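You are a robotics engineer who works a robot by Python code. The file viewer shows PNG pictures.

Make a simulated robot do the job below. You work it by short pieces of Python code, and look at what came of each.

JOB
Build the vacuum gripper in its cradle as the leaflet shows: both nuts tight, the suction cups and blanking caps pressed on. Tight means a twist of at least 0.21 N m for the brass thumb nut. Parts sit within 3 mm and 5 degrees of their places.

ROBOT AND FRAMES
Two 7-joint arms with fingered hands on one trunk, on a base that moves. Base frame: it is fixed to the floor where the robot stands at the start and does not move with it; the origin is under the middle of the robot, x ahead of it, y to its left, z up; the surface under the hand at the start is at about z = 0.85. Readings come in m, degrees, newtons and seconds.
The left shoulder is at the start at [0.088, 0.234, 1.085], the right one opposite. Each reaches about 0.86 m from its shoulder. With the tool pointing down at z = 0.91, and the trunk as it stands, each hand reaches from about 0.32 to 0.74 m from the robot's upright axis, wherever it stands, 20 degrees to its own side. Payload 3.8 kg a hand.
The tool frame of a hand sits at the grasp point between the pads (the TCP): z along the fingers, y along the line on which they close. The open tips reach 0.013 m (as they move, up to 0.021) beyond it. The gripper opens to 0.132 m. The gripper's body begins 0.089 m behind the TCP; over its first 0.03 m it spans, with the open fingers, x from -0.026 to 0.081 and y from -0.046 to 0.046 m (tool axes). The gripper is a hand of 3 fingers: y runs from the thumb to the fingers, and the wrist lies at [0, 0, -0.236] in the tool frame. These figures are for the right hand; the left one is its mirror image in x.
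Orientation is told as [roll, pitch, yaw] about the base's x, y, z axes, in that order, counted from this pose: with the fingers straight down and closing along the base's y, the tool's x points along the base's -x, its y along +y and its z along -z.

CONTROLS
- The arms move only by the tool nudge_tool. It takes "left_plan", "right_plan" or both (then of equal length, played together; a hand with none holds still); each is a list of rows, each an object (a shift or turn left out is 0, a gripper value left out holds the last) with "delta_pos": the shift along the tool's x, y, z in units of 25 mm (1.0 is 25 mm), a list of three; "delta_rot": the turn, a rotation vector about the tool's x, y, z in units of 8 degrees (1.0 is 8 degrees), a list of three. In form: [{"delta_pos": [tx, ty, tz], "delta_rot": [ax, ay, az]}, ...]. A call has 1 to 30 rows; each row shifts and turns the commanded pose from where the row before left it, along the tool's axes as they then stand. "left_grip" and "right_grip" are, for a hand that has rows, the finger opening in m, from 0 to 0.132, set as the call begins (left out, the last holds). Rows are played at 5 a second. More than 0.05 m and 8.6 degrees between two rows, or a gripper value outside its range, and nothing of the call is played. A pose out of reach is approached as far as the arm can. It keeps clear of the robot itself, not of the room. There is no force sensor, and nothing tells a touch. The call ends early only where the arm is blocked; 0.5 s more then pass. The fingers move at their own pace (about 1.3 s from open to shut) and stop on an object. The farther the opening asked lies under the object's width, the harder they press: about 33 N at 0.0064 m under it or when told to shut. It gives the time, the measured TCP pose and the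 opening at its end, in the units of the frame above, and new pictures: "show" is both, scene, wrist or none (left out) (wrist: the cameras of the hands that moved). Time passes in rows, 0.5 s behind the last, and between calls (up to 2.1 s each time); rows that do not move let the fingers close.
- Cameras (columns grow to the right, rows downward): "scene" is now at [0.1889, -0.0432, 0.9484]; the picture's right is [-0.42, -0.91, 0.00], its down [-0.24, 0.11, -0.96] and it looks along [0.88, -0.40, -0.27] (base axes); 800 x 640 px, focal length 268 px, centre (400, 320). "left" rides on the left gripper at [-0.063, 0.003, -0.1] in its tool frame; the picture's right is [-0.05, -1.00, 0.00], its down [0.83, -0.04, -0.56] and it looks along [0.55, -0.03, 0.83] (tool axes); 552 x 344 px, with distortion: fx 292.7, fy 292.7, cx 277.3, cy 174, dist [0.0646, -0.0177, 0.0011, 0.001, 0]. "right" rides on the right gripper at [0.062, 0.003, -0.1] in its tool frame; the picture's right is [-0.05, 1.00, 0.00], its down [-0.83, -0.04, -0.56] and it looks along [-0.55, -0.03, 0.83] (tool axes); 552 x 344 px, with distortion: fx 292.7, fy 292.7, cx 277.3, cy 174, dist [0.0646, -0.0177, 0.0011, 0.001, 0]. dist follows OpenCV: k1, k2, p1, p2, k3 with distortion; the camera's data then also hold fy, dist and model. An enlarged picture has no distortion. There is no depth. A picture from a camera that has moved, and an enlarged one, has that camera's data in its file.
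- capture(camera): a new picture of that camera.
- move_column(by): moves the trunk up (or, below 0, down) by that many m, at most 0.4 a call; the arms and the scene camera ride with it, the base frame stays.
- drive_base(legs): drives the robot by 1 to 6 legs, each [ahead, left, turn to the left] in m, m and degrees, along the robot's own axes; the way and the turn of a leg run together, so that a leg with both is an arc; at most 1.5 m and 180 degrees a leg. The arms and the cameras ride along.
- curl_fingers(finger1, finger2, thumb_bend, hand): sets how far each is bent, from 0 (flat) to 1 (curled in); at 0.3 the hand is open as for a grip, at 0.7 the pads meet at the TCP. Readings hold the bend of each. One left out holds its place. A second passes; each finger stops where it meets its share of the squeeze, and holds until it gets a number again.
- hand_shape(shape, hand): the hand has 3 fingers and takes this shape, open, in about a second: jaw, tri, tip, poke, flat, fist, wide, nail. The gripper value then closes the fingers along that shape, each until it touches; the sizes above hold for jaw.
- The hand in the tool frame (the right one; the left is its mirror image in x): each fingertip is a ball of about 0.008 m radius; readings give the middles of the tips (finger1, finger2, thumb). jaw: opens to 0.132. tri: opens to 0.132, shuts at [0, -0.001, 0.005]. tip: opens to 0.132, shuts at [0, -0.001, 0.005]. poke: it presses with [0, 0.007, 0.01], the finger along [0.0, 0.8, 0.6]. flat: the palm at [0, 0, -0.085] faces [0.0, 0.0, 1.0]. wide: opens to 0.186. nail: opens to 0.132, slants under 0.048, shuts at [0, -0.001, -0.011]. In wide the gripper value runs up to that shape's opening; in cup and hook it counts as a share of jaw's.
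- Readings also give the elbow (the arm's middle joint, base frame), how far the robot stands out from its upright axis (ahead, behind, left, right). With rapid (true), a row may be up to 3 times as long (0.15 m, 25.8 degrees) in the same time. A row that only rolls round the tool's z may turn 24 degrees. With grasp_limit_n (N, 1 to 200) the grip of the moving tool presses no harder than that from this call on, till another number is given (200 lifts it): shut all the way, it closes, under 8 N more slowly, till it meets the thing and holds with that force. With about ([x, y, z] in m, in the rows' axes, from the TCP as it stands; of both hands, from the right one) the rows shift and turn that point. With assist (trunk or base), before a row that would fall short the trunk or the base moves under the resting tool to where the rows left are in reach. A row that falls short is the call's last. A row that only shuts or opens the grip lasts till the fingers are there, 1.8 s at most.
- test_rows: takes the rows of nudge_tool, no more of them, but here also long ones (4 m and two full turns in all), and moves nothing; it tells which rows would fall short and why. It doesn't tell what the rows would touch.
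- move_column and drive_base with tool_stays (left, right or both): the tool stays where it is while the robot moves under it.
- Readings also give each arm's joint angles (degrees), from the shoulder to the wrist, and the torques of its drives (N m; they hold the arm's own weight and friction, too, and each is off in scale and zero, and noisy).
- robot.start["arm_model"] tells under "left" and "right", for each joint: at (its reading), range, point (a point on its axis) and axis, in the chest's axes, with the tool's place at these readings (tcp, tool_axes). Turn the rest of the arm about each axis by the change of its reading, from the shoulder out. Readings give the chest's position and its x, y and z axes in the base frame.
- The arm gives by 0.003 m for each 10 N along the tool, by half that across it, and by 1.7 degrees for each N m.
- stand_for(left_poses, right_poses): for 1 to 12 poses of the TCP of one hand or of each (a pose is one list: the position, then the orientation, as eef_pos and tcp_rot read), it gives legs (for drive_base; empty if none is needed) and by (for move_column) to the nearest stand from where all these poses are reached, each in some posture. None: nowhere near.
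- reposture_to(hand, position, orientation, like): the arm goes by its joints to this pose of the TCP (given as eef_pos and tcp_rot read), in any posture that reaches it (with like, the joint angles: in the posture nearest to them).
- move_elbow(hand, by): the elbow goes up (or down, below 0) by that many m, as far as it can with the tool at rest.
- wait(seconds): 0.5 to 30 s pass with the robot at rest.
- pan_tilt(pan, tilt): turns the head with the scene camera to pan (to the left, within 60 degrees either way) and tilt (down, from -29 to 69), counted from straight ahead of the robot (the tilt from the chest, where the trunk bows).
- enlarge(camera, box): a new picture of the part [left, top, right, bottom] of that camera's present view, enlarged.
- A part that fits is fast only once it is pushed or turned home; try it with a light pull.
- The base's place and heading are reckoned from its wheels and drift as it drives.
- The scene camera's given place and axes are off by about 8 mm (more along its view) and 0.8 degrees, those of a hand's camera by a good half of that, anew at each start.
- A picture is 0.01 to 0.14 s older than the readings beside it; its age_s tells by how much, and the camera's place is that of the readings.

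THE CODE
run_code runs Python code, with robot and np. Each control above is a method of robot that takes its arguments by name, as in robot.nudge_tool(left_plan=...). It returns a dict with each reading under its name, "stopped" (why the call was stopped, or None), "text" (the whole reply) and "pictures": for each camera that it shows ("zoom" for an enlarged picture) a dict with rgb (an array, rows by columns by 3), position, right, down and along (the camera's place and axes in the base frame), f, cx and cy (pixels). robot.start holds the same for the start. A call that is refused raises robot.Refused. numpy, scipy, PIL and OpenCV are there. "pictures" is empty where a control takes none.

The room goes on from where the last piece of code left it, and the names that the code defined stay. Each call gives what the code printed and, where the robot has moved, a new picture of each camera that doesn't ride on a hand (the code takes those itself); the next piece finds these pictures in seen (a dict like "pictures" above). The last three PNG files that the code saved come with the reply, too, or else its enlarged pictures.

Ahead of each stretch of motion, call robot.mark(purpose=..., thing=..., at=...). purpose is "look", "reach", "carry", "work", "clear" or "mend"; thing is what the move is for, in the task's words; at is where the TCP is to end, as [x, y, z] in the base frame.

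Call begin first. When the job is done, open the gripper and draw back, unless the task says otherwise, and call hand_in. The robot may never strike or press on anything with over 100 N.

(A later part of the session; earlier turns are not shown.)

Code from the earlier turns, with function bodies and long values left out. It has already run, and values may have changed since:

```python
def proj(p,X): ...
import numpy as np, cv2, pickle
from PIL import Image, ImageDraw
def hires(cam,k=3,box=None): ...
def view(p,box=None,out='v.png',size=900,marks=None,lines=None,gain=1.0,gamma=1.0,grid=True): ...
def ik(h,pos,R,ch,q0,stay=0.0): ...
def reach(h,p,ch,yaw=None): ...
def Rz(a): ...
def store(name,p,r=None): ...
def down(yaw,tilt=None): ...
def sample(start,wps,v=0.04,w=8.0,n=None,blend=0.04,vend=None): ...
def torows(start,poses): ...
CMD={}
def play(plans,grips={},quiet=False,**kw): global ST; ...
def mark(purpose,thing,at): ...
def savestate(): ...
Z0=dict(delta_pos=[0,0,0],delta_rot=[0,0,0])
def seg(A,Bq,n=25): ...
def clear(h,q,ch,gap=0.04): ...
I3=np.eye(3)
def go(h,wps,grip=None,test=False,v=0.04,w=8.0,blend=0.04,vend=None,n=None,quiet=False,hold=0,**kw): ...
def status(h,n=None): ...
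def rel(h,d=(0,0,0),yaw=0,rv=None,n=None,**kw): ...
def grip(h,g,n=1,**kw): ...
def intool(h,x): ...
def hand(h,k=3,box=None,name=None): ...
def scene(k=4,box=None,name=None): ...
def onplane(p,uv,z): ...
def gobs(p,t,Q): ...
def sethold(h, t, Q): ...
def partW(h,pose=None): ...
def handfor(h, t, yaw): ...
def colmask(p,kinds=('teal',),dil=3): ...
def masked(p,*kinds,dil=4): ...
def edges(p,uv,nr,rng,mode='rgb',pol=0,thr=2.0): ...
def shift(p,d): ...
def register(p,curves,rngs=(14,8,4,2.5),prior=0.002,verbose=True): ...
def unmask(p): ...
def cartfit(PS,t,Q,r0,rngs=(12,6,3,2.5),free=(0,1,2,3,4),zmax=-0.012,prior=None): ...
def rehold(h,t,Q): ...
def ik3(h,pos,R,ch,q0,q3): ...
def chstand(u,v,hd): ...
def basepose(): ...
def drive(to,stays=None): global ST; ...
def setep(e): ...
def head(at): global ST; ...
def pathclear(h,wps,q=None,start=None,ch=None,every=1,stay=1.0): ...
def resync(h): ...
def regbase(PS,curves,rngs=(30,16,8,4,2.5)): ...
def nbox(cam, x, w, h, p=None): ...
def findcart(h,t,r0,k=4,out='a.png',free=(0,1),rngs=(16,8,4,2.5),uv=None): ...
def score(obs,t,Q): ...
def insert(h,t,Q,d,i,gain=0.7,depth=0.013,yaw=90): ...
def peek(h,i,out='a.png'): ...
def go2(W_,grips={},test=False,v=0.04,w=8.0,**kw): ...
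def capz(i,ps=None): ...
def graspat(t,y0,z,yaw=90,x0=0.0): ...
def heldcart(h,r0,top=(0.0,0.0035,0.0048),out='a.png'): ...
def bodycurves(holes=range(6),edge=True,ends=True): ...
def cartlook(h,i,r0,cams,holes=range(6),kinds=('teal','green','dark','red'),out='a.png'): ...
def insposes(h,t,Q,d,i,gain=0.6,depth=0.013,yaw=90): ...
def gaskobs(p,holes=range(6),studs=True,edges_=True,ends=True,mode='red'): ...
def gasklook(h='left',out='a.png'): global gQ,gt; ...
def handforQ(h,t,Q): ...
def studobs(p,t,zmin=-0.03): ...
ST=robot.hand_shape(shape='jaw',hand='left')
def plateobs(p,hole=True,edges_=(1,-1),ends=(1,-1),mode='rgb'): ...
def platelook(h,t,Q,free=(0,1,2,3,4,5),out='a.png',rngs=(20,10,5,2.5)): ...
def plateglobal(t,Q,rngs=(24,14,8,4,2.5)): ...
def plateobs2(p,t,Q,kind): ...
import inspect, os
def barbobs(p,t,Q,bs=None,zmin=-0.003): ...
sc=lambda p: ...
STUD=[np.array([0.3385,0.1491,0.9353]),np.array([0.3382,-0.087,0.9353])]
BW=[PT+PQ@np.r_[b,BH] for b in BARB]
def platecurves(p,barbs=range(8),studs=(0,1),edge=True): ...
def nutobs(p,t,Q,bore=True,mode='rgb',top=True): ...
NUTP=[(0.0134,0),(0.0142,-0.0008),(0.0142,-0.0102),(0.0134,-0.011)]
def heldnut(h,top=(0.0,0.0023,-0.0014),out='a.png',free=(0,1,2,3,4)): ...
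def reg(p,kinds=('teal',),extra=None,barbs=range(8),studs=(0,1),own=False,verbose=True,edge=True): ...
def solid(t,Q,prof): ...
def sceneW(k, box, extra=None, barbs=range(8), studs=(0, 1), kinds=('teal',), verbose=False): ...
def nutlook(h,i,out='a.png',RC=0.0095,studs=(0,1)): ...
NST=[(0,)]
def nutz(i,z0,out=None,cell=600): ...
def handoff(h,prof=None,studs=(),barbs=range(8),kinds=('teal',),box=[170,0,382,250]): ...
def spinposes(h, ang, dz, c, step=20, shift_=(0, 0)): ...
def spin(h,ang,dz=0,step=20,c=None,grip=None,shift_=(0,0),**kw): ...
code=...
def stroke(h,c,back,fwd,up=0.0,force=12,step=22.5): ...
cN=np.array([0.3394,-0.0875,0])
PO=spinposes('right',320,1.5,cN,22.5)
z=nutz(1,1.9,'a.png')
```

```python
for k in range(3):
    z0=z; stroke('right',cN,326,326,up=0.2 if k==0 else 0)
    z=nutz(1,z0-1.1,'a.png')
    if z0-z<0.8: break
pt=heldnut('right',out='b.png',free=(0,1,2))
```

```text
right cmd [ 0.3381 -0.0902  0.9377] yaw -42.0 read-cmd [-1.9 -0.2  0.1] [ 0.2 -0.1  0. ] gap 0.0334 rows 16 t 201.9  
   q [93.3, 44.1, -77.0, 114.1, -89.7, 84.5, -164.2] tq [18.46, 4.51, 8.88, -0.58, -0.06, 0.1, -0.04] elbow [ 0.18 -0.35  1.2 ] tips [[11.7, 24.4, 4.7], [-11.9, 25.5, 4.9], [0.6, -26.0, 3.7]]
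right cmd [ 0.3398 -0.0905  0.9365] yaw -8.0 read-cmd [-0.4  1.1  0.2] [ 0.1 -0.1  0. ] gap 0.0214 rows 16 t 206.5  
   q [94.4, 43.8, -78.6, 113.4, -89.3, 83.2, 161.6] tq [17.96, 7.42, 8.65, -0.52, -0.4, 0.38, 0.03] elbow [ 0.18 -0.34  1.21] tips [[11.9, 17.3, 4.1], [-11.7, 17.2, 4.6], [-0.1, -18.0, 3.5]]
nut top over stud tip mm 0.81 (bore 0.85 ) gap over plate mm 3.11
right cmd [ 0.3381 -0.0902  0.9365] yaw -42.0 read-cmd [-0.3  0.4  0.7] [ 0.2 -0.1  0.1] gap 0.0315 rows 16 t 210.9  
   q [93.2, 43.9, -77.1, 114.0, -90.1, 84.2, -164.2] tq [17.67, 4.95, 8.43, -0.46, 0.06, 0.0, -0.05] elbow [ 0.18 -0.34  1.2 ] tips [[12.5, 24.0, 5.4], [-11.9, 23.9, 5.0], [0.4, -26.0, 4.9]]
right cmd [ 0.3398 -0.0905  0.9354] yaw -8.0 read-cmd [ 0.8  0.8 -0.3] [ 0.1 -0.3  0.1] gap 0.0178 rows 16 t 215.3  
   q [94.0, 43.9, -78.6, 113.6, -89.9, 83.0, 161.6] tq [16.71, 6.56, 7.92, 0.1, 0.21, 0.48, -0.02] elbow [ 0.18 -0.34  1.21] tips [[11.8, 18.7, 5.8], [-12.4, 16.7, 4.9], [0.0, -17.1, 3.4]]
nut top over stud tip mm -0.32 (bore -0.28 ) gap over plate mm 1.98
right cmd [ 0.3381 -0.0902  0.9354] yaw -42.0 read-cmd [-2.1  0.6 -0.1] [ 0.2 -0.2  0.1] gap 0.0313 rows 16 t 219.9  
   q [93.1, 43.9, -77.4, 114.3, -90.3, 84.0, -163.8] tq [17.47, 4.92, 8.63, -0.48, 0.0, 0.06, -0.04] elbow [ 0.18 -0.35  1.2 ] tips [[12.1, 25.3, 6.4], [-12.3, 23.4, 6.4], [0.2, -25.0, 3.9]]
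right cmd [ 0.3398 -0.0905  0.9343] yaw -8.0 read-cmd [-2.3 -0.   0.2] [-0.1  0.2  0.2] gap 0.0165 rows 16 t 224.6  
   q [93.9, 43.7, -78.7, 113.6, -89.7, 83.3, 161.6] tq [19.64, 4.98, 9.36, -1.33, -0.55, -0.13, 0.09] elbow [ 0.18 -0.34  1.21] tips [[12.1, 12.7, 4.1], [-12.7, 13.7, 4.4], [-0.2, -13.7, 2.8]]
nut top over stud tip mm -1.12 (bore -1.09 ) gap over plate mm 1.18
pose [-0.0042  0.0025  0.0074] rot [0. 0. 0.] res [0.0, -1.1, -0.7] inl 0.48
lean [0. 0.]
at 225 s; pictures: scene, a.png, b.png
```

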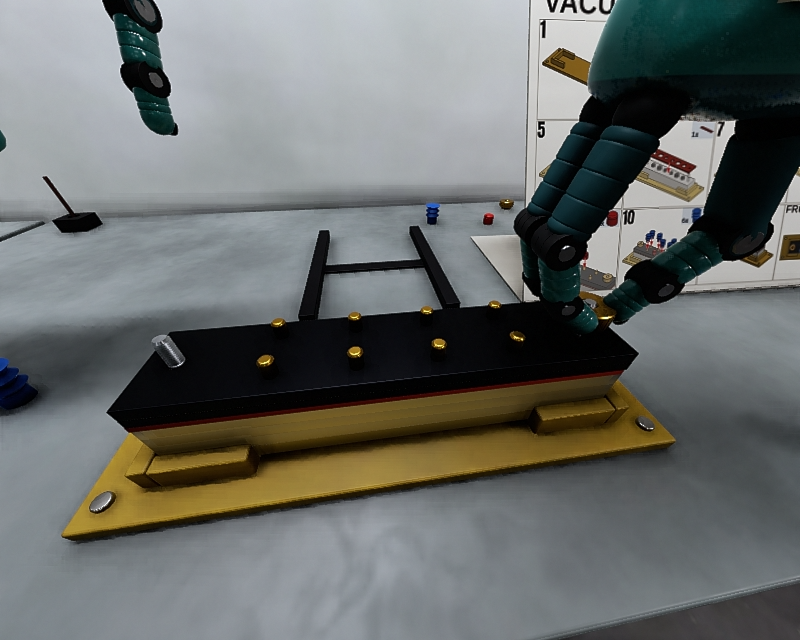

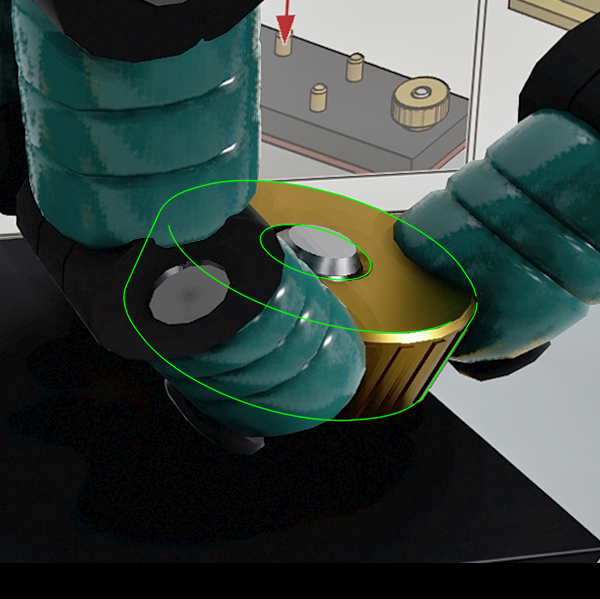

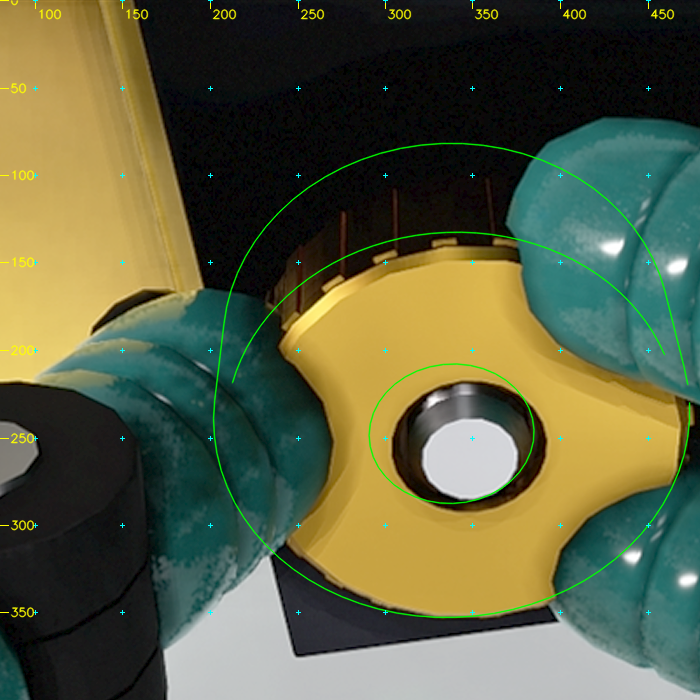

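```python
r=robot.capture(camera='right'); print([k for k in r if k!='pictures']); print(r['text'][:1500])
print(ST['text'])
ps=scene(6,nbox('scene',STUD[1]+[0,0,-0.002],133,106)); view(ps,None,'a.png',900,gamma=0.45)
pl=hand('left',6,nbox('left',STUD[1],92,60)); view(pl,None,'b.png',900,gamma=0.6)
```

```text
['stopped', 'text', 'taken']
taken
t: 224.6
left_eef_pos: [0.481, 0.0017, 1.0214]
left_tcp_rot: [0.0, 0.3, 35.9]
left_finger_gap: 0.071
left_shape: jaw
left_bend: [0.48, 0.48, 0.48]
left_fingertips: [[-0.0122, 0.0443, 0.0043], [0.0128, 0.0439, 0.005], [-0.0011, -0.045, 0.0038]]
left_joint angles: [95.0, 87.8, -74.7, 130.5, -75.3, 84.5, 58.7]
left_joint torques: [9.45, 3.1, 6.7, -2.13, -0.08, 0.21, 0.21]
left_elbow: [0.5709, 0.2859, 1.2773]
right_eef_pos: [0.269, -0.2211, 0.9345]
right_tcp_rot: [-0.1, 0.2, -31.9]
right_finger_gap: 0.0165
right_shape: tri
right_bend: [0.67, 0.66, 0.66]
right_fingertips: [[0.0121, 0.0127, 0.0041], [-0.0127, 0.0137, 0.0044], [-0.0002, -0.0137, 0.0028]]
right_joint angles: [93.9, 43.7, -78.7, 113.6, -89.7, 83.3, 161.6]
right_joint torques: [19.64, 4.98, 9.36, -1.33, -0.55, -0.13, 0.09]
right_elbow: [0.0236, -0.39, 1.2066]
right joints allow a turn about the tool's z of: [10.0, -330.0]
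trunk travel left (down, up): [-0.474, 0.007]
robot x, y, heading: [0.0643, 0.0919, -49.6]
stands out: [0.418, 0.28, 0.582, 0.402]
chest position: [0.0567, 0.1003, 1.1775]
chest axes: [[0.6411, -0.7519, -0.1539], [0.7609, 0.6488, 0.0001], [0.0998, -0.1172, 0.9881]]
head pan, tilt: [18.3, 38.1]
at 225 s; pictures: a.png, b.png
```

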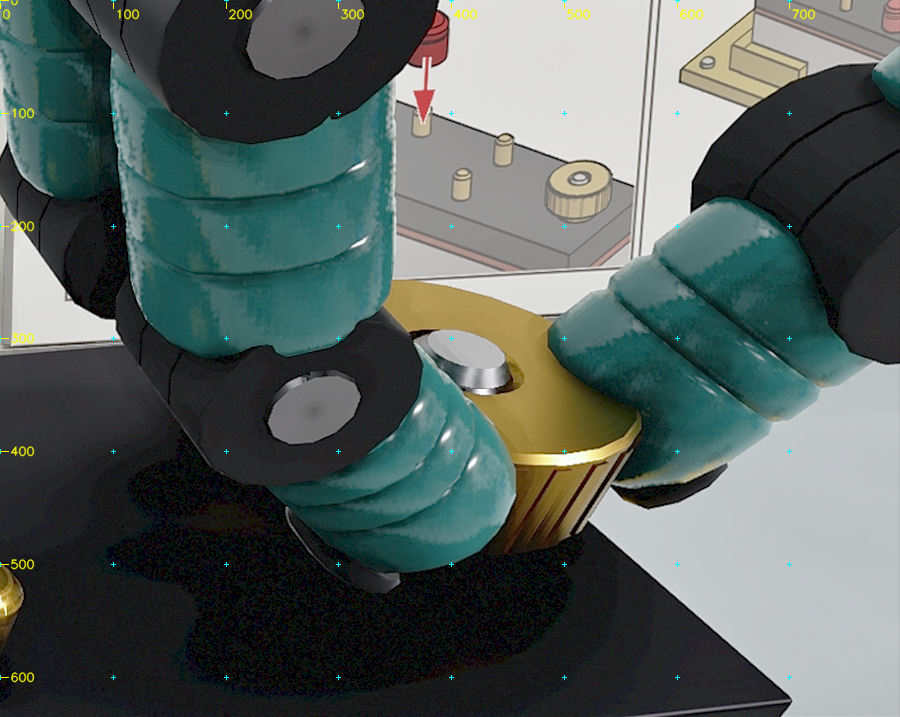

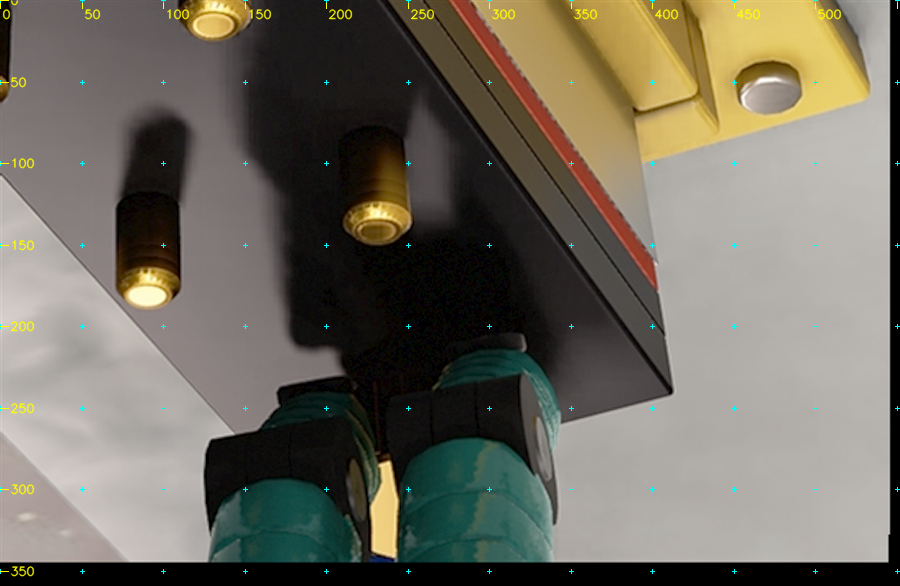

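```python
code='''
def knurl(p,t,half=75,zs=(-0.003,-0.009)):
    v=p['position']-t; a0=np.degrees(np.arctan2(v[1],v[0])); th=np.arange(np.round(a0)-half,np.round(a0)+half,0.25); Z=np.linspace(0.0,-0.011,45)
    T,ZZ=np.meshgrid(np.radians(th),Z); uv=proj(p,t+np.c_[0.0143*np.cos(T).ravel(),0.0143*np.sin(T).ravel(),ZZ.ravel()])
    im=cv2.remap(p['rgb'],uv[:,0].reshape(T.shape).astype(np.float32),uv[:,1].reshape(T.shape).astype(np.float32),cv2.INTER_CUBIC)
    im=(255*(im/255.)**0.5).astype(np.uint8); im=cv2.resize(im,None,fx=2,fy=2)
    for x in range(int(np.ceil(th[0]/15))*15,int(th[-1]),15):
        X_=int((x-th[0])*8); cv2.line(im,(X_,80),(X_,90),(0,255,255),1); cv2.putText(im,str(x),(X_+2,88),0,0.33,(0,255,255),1)
    return im
def knurlshot(i,z):
    t=STUD[i]+[0,0,z*1e-3]; b=sceneW(6,nbox('scene',STUD[i]+[0,0,-0.002],133,106),extra=[solid(t,I3,NUTP)],studs=NST[0]); KN.append(knurl(b,t)); return b
KN=[]
'''
open('lib37.py','w').write(code); exec(code)
knurlshot(1,z)
PO=spinposes('right',140,0,cN,22.5); rows=torows(CMD['right'],PO)
for r in rows: r['delta_rot'][0]=r['delta_rot'][1]=0.0
play({'right':[Z0]+rows},{'right':0.033},quiet=True); CMD['right']=PO[-1]; status('right')
b=knurlshot(1,z); z=nutz(1,z,'a.png'); pt=heldnut('right',out='b.png',free=(0,1,2))
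Image.fromarray(np.vstack(KN)).save('c.png')
```

```text
right cmd [ 0.341  -0.085   0.9343] yaw 132.0 read-cmd [-0.6  1.  -0.8] [ 0.1 -0.1  0.3] gap 0.0325 rows None t 227.7  
   q [93.7, 42.7, -78.0, 113.3, -90.2, 83.9, 22.2] tq [17.61, 4.66, 8.99, -0.62, -0.06, 0.02, -0.06] elbow [ 0.18 -0.34  1.2 ] tips [[12.5, 24.9, 5.0], [-12.3, 24.5, 5.0], [-0.6, -25.3, 4.6]]
nut top over stud tip mm -1.31 (bore -1.32 ) gap over plate mm 0.99
pose [-0.0004  0.0034  0.0005] rot [0. 0. 0.] res [0.3, 0.5, -0.1] inl 0.7
lean [0. 0.]
at 228 s; pictures: scene, a.png, b.png, c.png
```

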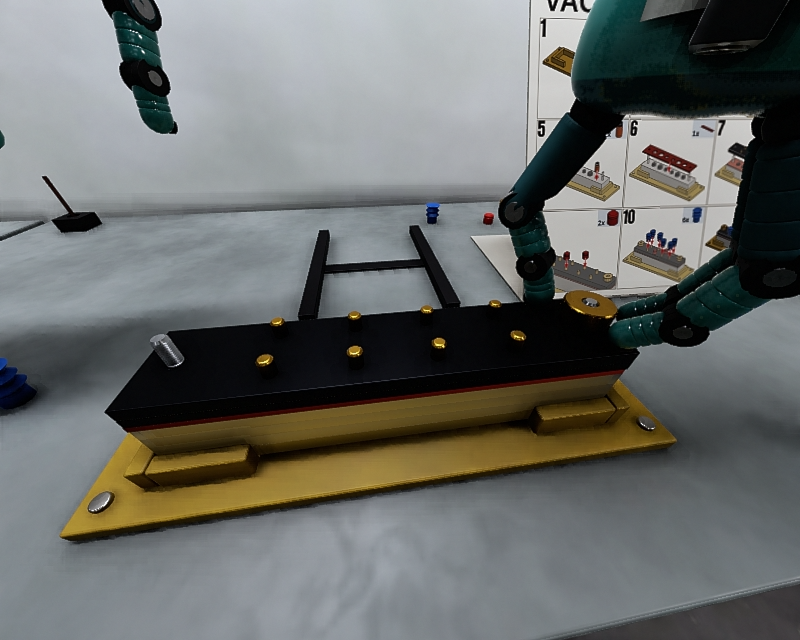

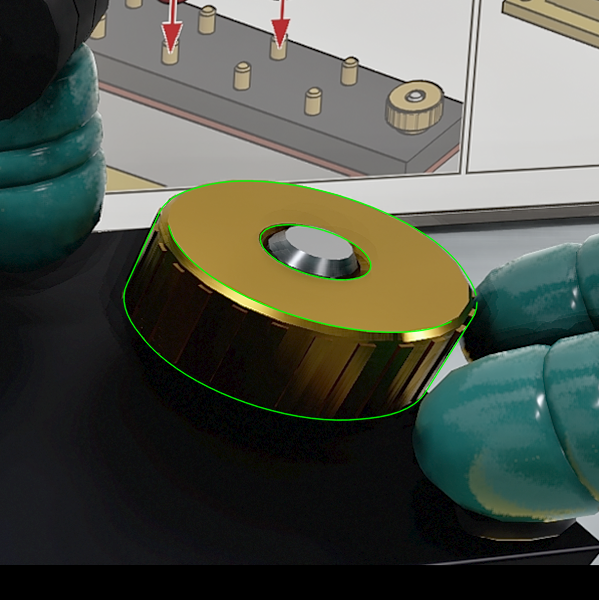

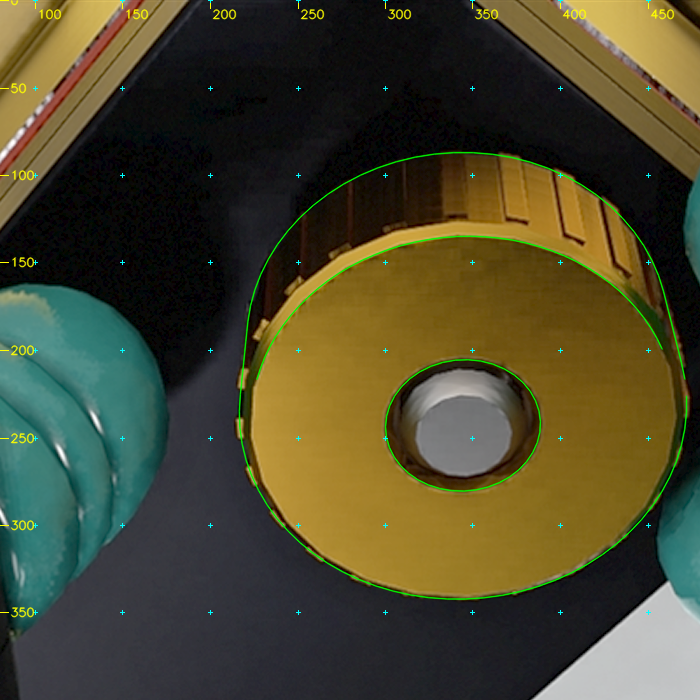

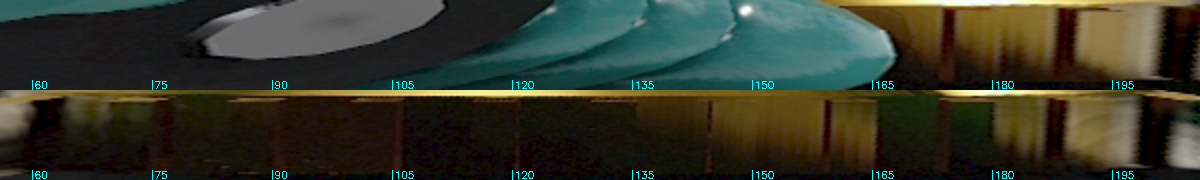

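```python
grip('right',0.0,grasp_limit_n=25); KN=[KN[-1]]; knurlshot(1,z)
spin('right',-10,0,c=cN,step=5); knurlshot(1,z)
pt=heldnut('right',out='b.png',free=(0,1,2))
Image.fromarray(np.vstack(KN)).save('c.png')
```

```text
right cmd [ 0.341  -0.085   0.9343] yaw 132.0 read-cmd [-0.8  1.  -0.7] [-0.1  0.   0.1] gap 0.019 rows None t 229.0  
   q [93.7, 42.7, -78.0, 113.3, -90.2, 83.9, 22.4] tq [18.84, 4.66, 8.93, -0.53, -0.13, 0.01, -0.01] elbow [ 0.18 -0.34  1.2 ] tips [[12.6, 19.3, 5.3], [-11.9, 16.9, 4.7], [0.6, -17.0, 2.7]]
right cmd [ 0.3414 -0.0853  0.9343] yaw 122.0 read-cmd [-0.9  1.3 -0.7] [-0.3  0.1  0.5] gap 0.0183 rows 3 t 230.0  
   q [93.6, 42.5, -77.9, 113.1, -90.3, 84.1, 32.1] tq [18.66, 4.81, 8.77, -0.66, 0.09, 0.02, 0.3] elbow [ 0.19 -0.34  1.2 ] tips [[12.1, 17.1, 5.1], [-11.9, 16.9, 4.7], [0.6, -17.0, 2.7]]
pose [-0.0004  0.0034  0.0004] rot [0. 0. 0.] res [0.4, 0.7, 0.1] inl 0.71
lean [0. 0.]
at 230 s; pictures: scene, b.png, c.png
```

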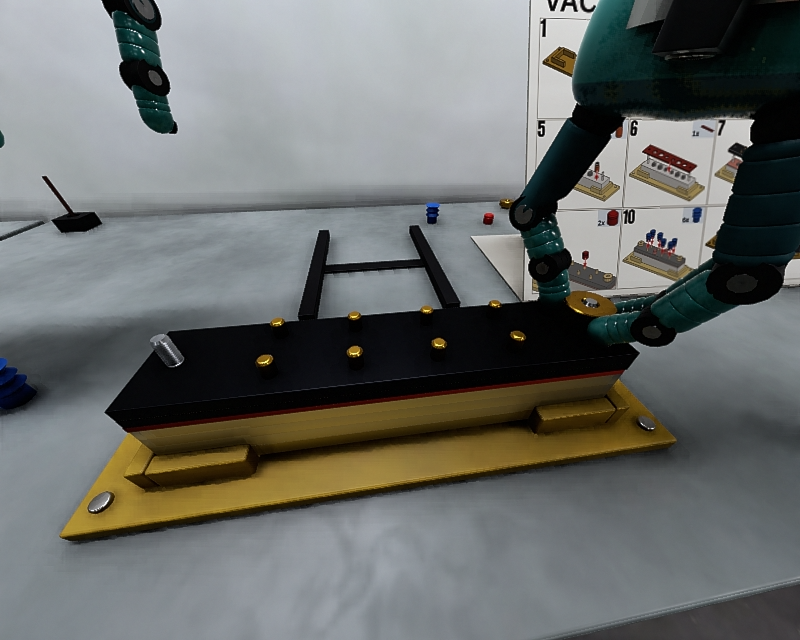

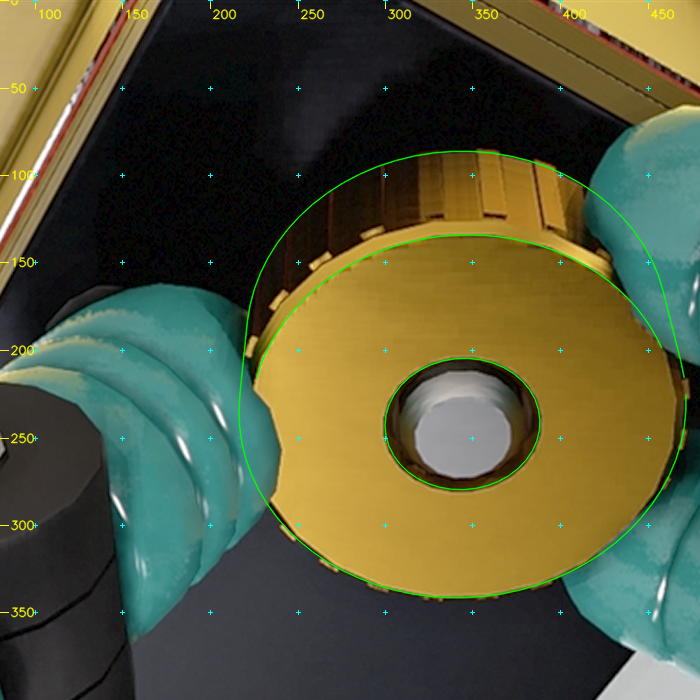

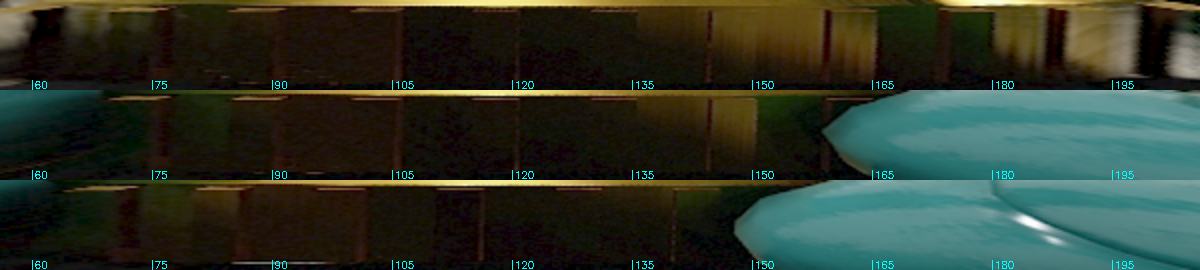

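```python
spin('right',-8,0,c=cN,step=4); knurlshot(1,z)
Image.fromarray(np.vstack(KN)).save('c.png')
```

```text
right cmd [ 0.3417 -0.0856  0.9343] yaw 114.0 read-cmd [-1.   0.3 -0.2] [-0.2  0.2  0.8] gap 0.0183 rows 3 t 230.8  
   q [93.5, 42.5, -77.9, 113.0, -90.2, 84.2, 39.5] tq [17.97, 6.59, 8.73, -0.83, 0.01, 0.47, 0.31] elbow [ 0.19 -0.34  1.2 ] tips [[12.1, 17.1, 5.1], [-11.9, 16.9, 4.7], [0.6, -17.0, 2.7]]
at 231 s; pictures: scene, c.png
```

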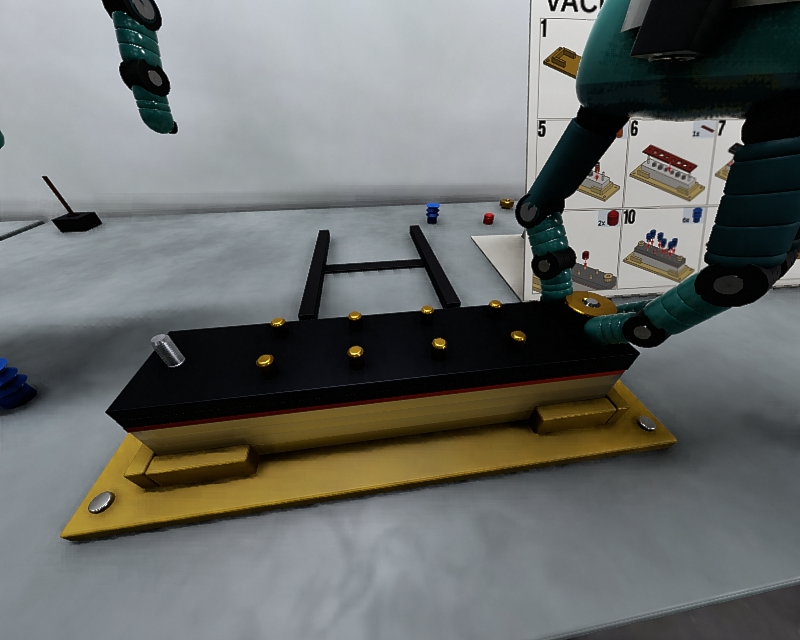

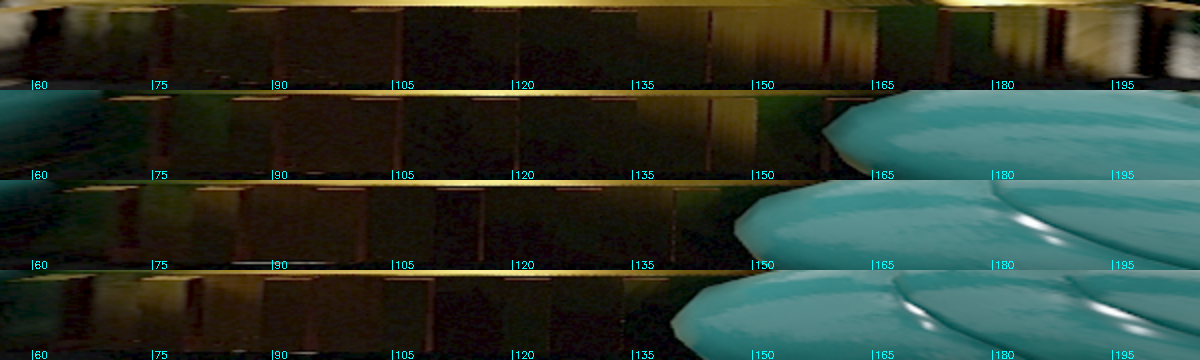

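```python
spin('right',-14,0,c=cN,step=5); knurlshot(1,z)
Image.fromarray(np.vstack(KN)).save('c.png'); z=nutz(1,z,'a.png')
```

```text
right cmd [ 0.3421 -0.0862  0.9343] yaw 100.0 read-cmd [-1.5 -1.8 -1. ] [-0.3  0.   0. ] gap 0.0179 rows 4 t 231.9  
   q [93.8, 42.8, -78.4, 112.8, -90.1, 83.7, 53.8] tq [18.69, 3.7, 9.33, -0.28, 0.33, -0.64, 0.22] elbow [ 0.19 -0.34  1.21] tips [[12.8, 16.2, 4.9], [-12.3, 18.3, 4.4], [0.6, -17.0, 2.7]]
nut top over stud tip mm -1.34 (bore -1.36 ) gap over plate mm 0.96
at 232 s; pictures: scene, c.png, a.png
```

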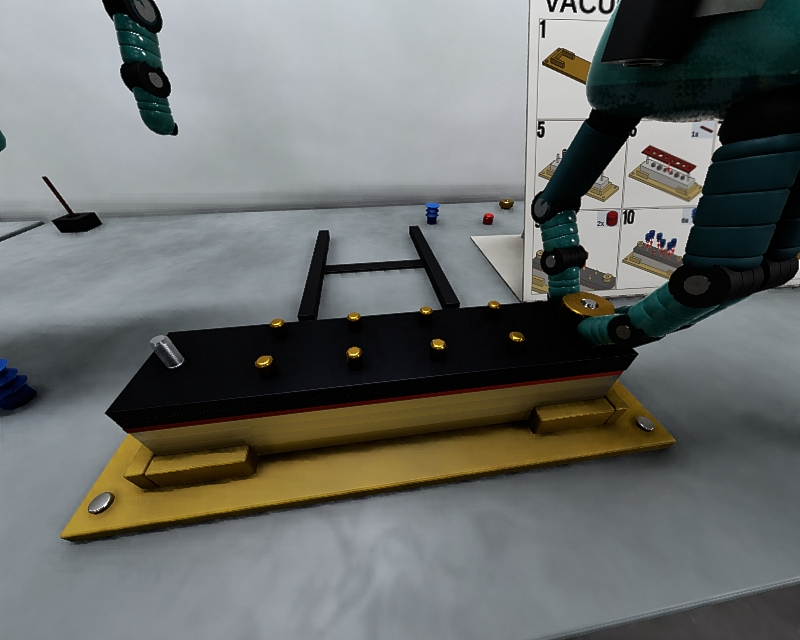

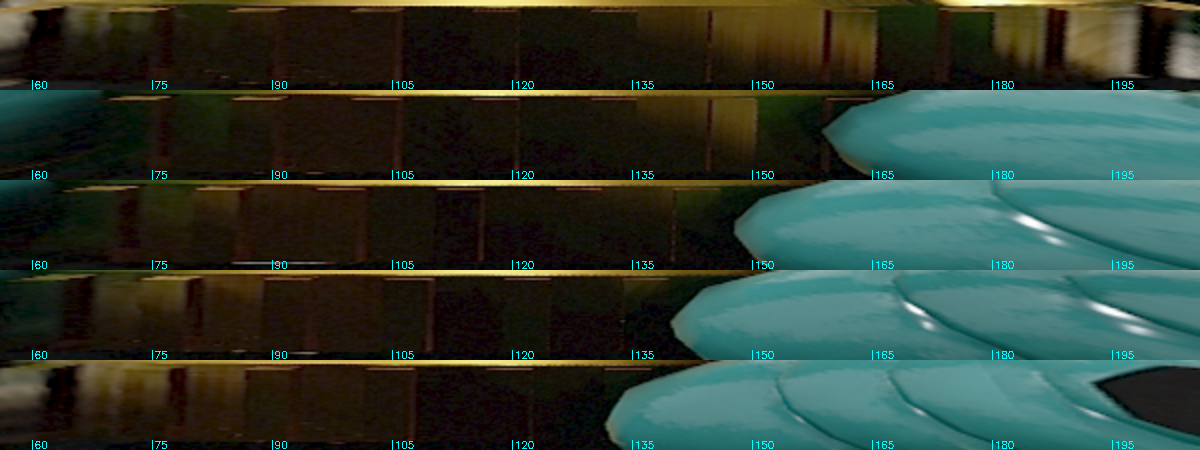

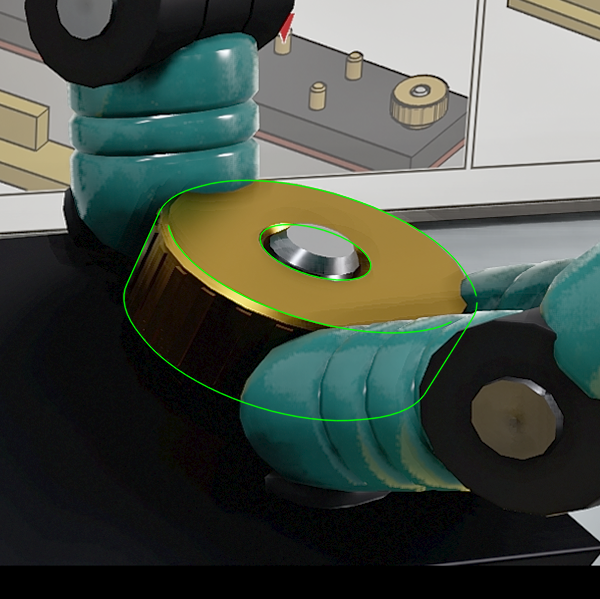

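```python
savestate()
FAR=dict(nutB=np.array([0.785,-0.264,0.866]),capB=np.array([0.704,-0.189,0.8667]),cu4=np.array([0.720,-0.0865,0.8828]),cu5=np.array([0.712,-0.418,0.8828]))
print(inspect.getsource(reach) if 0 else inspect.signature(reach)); print(basepose())
def evalstand(s,q0=None):
    ch=chstand(*s); q=np.array(ST['right_joint angles']) if q0 is None else q0; out=[]
    q,e,m,pts=ik('right',np.array([0.40,0.02,1.02]),down(90),ch,q,stay=1.0); qs=q
    for k,t in FAR.items():
        q=qs; cl=[]; em=0
        for pos,R in sample((np.array([0.40,0.02,1.02]),down(90)),[([0.655,0.01,1.09],down(90)),([0.745,max(t[1],-0.2),1.07],down(90)),([max(t[0],0.73),t[1],1.02],down(90)),(t,down(90))])[::2]:
            q,e,m,pts=ik('right',pos,R,ch,q,stay=1.0); cl.append(clear('right',q,ch)); em=max(em,e)
        out.append((k,np.round(np.min(cl,0),3).tolist(),round(em,4)))
    rr=[]
    for x in [STUD[0]]+[BW[i]+[0,0,0.005] for i in (0,4,5,1,6)]:
        q,e,m,pts=ik('right',x,down(90),ch,qs,stay=0.3); rr.append((round(e,4),round(m)))
    print(s,out,rr)
for s in [(0.045,-0.11,43),(0.035,-0.12,43),(0.045,-0.14,45),(0.045,-0.14,50),(0.06,-0.16,50),(0.03,-0.09,40)]: evalstand(s)
```

```text
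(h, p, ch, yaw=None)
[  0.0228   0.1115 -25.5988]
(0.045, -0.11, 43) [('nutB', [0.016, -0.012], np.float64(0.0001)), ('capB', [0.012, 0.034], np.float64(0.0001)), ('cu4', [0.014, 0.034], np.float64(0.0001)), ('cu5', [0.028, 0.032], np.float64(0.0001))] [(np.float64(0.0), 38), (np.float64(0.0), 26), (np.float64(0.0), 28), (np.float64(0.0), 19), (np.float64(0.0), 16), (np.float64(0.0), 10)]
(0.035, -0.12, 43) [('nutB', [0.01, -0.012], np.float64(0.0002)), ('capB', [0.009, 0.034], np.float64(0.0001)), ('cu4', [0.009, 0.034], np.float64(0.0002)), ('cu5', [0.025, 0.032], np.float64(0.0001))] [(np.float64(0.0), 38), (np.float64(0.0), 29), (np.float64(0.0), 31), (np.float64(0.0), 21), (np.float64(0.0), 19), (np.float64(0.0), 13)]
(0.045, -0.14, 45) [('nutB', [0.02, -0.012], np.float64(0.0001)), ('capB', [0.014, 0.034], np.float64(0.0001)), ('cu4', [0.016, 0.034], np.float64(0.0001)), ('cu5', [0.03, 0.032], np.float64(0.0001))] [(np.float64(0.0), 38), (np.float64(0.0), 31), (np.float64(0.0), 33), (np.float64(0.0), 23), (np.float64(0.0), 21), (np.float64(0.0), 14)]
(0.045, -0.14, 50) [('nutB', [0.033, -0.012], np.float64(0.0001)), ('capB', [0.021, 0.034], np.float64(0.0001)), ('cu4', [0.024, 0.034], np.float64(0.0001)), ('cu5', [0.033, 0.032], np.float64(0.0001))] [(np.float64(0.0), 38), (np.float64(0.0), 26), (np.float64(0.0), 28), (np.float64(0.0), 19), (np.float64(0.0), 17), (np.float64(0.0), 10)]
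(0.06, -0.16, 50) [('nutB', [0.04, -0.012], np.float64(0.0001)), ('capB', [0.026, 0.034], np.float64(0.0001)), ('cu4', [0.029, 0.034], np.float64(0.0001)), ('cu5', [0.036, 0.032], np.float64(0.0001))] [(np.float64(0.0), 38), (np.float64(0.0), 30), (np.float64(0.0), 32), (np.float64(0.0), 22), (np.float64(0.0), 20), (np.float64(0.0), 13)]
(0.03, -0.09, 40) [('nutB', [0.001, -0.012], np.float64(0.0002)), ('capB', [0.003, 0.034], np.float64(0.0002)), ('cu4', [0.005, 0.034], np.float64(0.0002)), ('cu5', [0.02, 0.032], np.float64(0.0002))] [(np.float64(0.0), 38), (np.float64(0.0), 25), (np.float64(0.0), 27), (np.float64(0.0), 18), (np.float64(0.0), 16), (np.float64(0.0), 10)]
at 232 s; pictures: none, as the robot has not moved
```

```python
ZR=z; p0=CMD['right'][0]; tgt=np.array([0.385,-0.13,1.03])
mark('clear','brass thumb nut',tgt)
grip('right',0.04,grasp_limit_n=12)
go('right',[(p0+[0,0,0.05],down(95),0.03),(tgt,down(30))])
z=nutz(1,ZR,'a.png')
ps=scene(6,[410,180,543,260]); 
view(ps,None,'b.png',1000,gamma=0.7,marks=[proj(ps,x) for x in FAR.values()],lines=[proj(ps,seg([0.84,-0.4,0.8515],[0.84,0.2,0.8515]))]); store('S31',hires('scene',6,[410,180,543,260]))
for s in [(0.045,-0.15,50)]:
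    ch=chstand(*s); q=np.array(ST['right_joint angles'])
    for pos,R in sample((np.array([0.39,0.11,1.03]),down(106)),[([0.655,0.01,1.09],down(60)),([0.745,-0.2,1.07],down(15)),([0.775,-0.264,1.0],down(0)),(FAR['nutB'],down(0))])[::2]:
        q,e,m,pts=ik('right',pos,R,ch,q,stay=1.0); print(pos.round(3),q.round(0),round(e,4),np.round(clear('right',q,ch),3))
```

```text
right cmd [ 0.3421 -0.0862  0.9343] yaw 100.0 read-cmd [-1.   1.5  1. ] [-0.1 -0.1  0. ] gap 0.0416 rows None t 233.2  
   q [93.8, 42.7, -78.4, 112.9, -90.1, 83.6, 54.2] tq [17.94, 5.43, 8.57, -0.47, -0.01, 0.07, -0.05] elbow [ 0.19 -0.34  1.2 ] tips [[11.8, 28.8, 5.6], [-12.5, 29.2, 5.3], [-0.1, -28.1, 4.3]]
right cmd [ 0.385 -0.13   1.03 ] yaw 30.0 read-cmd [-2.   1.5  0.1] [-0.  -0.1  0. ] gap 0.0408 rows 13 t 236.3  
   q [103.9, 47.6, -75.6, 101.6, -77.7, 89.2, 110.7] tq [19.34, 4.94, 8.69, -1.46, 0.01, 0.01, -0.08] elbow [ 0.17 -0.34  1.27] tips [[12.6, 27.9, 4.5], [-12.5, 29.2, 5.3], [-0.1, -28.1, 4.3]]
nut top over stud tip mm -1.05 (bore -0.99 ) gap over plate mm 1.25
[0.402 0.105 1.033] [103.  56. -76. 107. -77.  89. 109.] 0.0 [0.104 0.241]
[0.462 0.083 1.046] [103.  64. -77. 104. -75.  90. 109.] 0.0 [0.107 0.229]
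[0.532 0.056 1.062] [102.  71. -78.  98. -74.  92. 109.] 0.0 [0.111 0.224]
[0.603 0.03  1.078] [103.  75. -79.  89. -74.  94. 108.] 0.0 [0.095 0.173]
[ 0.663 -0.012  1.087] [103.  79. -81.  81. -74.  96. 109.] 0.0 [0.08  0.118]
[ 0.694 -0.081  1.081] [101.  88. -83.  83. -74.  95. 116.] 0.0 [0.062 0.094]
[ 0.724 -0.152  1.075] [ 99.  96. -85.  82. -74.  93. 121.] 0.0 [0.07  0.064]
[ 0.753 -0.216  1.051] [ 95. 102. -87.  78. -73.  90. 125.] 0.0 [0.076 0.033]
[ 0.774 -0.259  0.992] [ 87. 103. -92.  75. -70.  80. 128.] 0.0 [0.086 0.011]
[ 0.781 -0.264  0.916] [ 79.  98. -95.  72. -67.  69. 126.] 0.0 [0.059 0.004]
[ 0.784 -0.264  0.874] [ 74.  95. -96.  70. -65.  63. 125.] 0.0 [0.038 0.001]
at 236 s; pictures: scene, a.png, b.png
```

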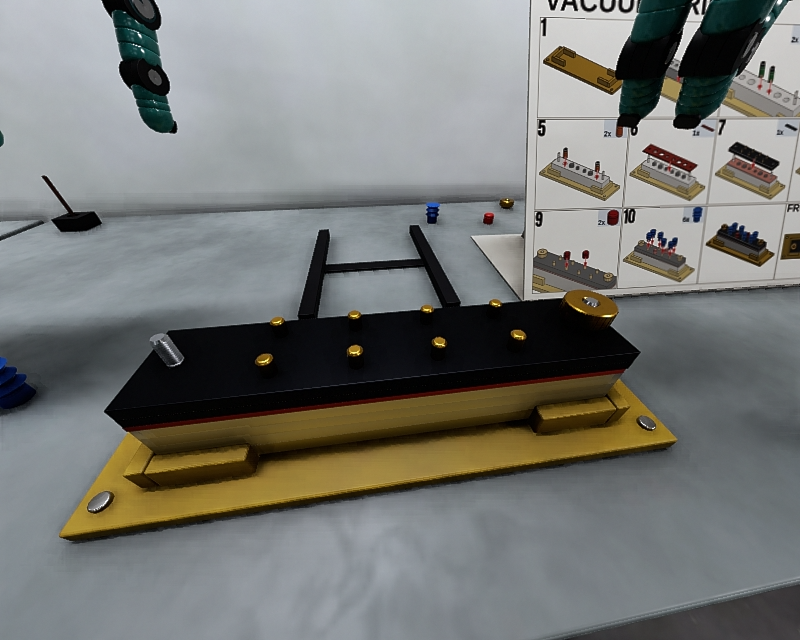

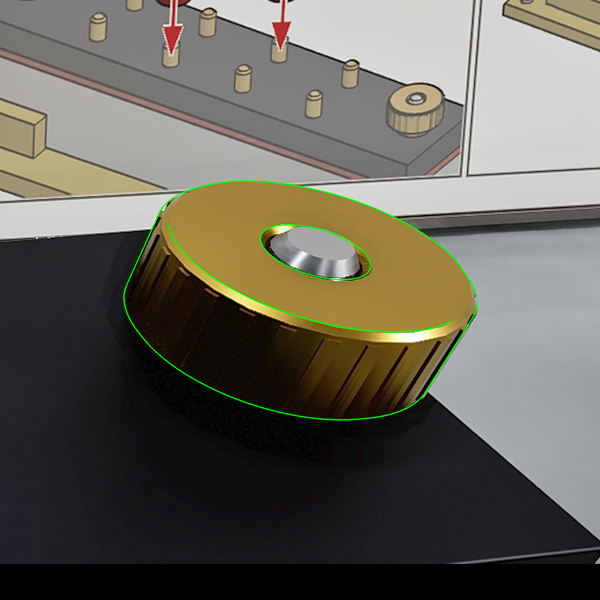

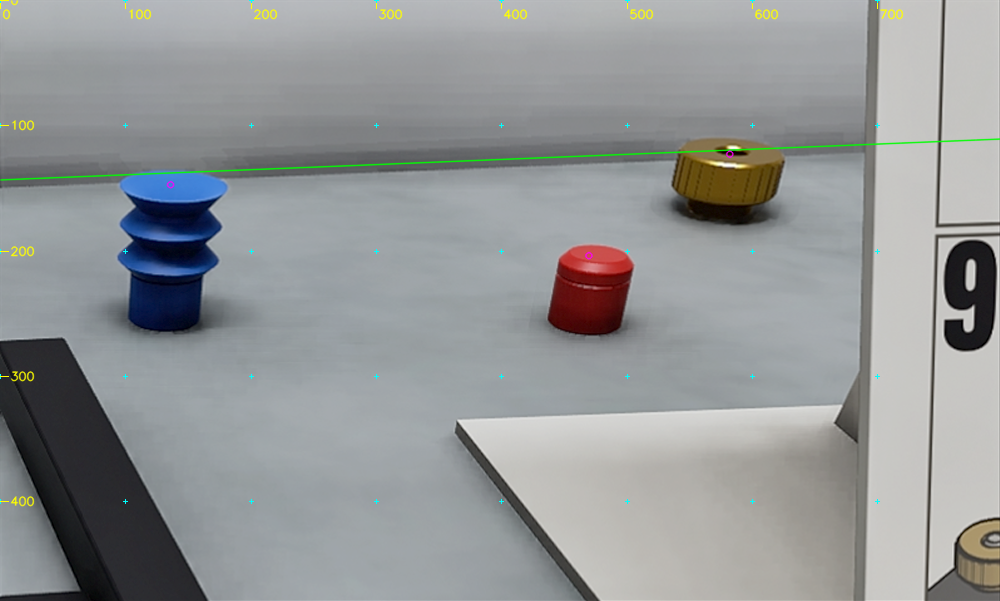

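```python
B=(0.045,-0.15,50)
b=basepose(); Rr=Rz(B[2]-b[2]); endp=Rr@(CMD['right'][0]-[b[0],b[1],0])+[B[0],B[1],0]; print(endp, Rr@(CMD['left'][0]-[b[0],b[1],0])+[B[0],B[1],0])
mark('reach','brass thumb nut',FAR['nutB'])
drive(B)
head([0.37,0.03,0.9]); resync('right'); resync('left')
ps=scene(2,[0,0,800,640]); print(ps['position'])
view(ps,None,'a.png',1200,gamma=0.7,lines=[proj(ps,c[0] if isinstance(c,tuple) else c) for c in platecurves(ps)])
```

```text
[0.3697 0.1401 1.03  ] [0.0639 0.276  1.02  ]
base [ 0.0447 -0.1501 50.6012] wanted (0.045, -0.15, 50)
left cmd [0.0592 0.2761 1.02  ] yaw 136.1 read-cmd [-0.9 -2.1  1.2] [-0.1 -0.3  0. ] gap 0.071 rows None t 240.1  ['cut short: leg 1']
   q [95.2, 88.0, -74.5, 130.6, -75.2, 84.6, 58.7] tq [9.03, 2.86, 6.49, -1.67, -0.11, 0.27, 0.19] elbow [-0.24  0.31  1.27] tips [[-12.2, 44.3, 4.3], [12.8, 43.9, 5.0], [-1.1, -45.0, 3.8]]
right cmd [0.3663 0.1434 1.03  ] yaw 106.1 read-cmd [-1.1 -3.9  0.4] [-0.1  0.1  0.1] gap 0.0408 rows None t 240.1  ['cut short: leg 1']
   q [103.9, 47.6, -75.6, 101.6, -77.7, 89.2, 110.6] tq [18.58, 6.2, 8.51, -1.0, 0.03, 0.0, 0.01] elbow [ 0.52 -0.12  1.27] tips [[12.6, 27.9, 4.5], [-12.5, 29.2, 5.3], [-0.1, -28.1, 4.3]]
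head [-29.9, 34.7]
[ 0.2191 -0.0392  1.0322]
at 242 s; pictures: scene, a.png
```

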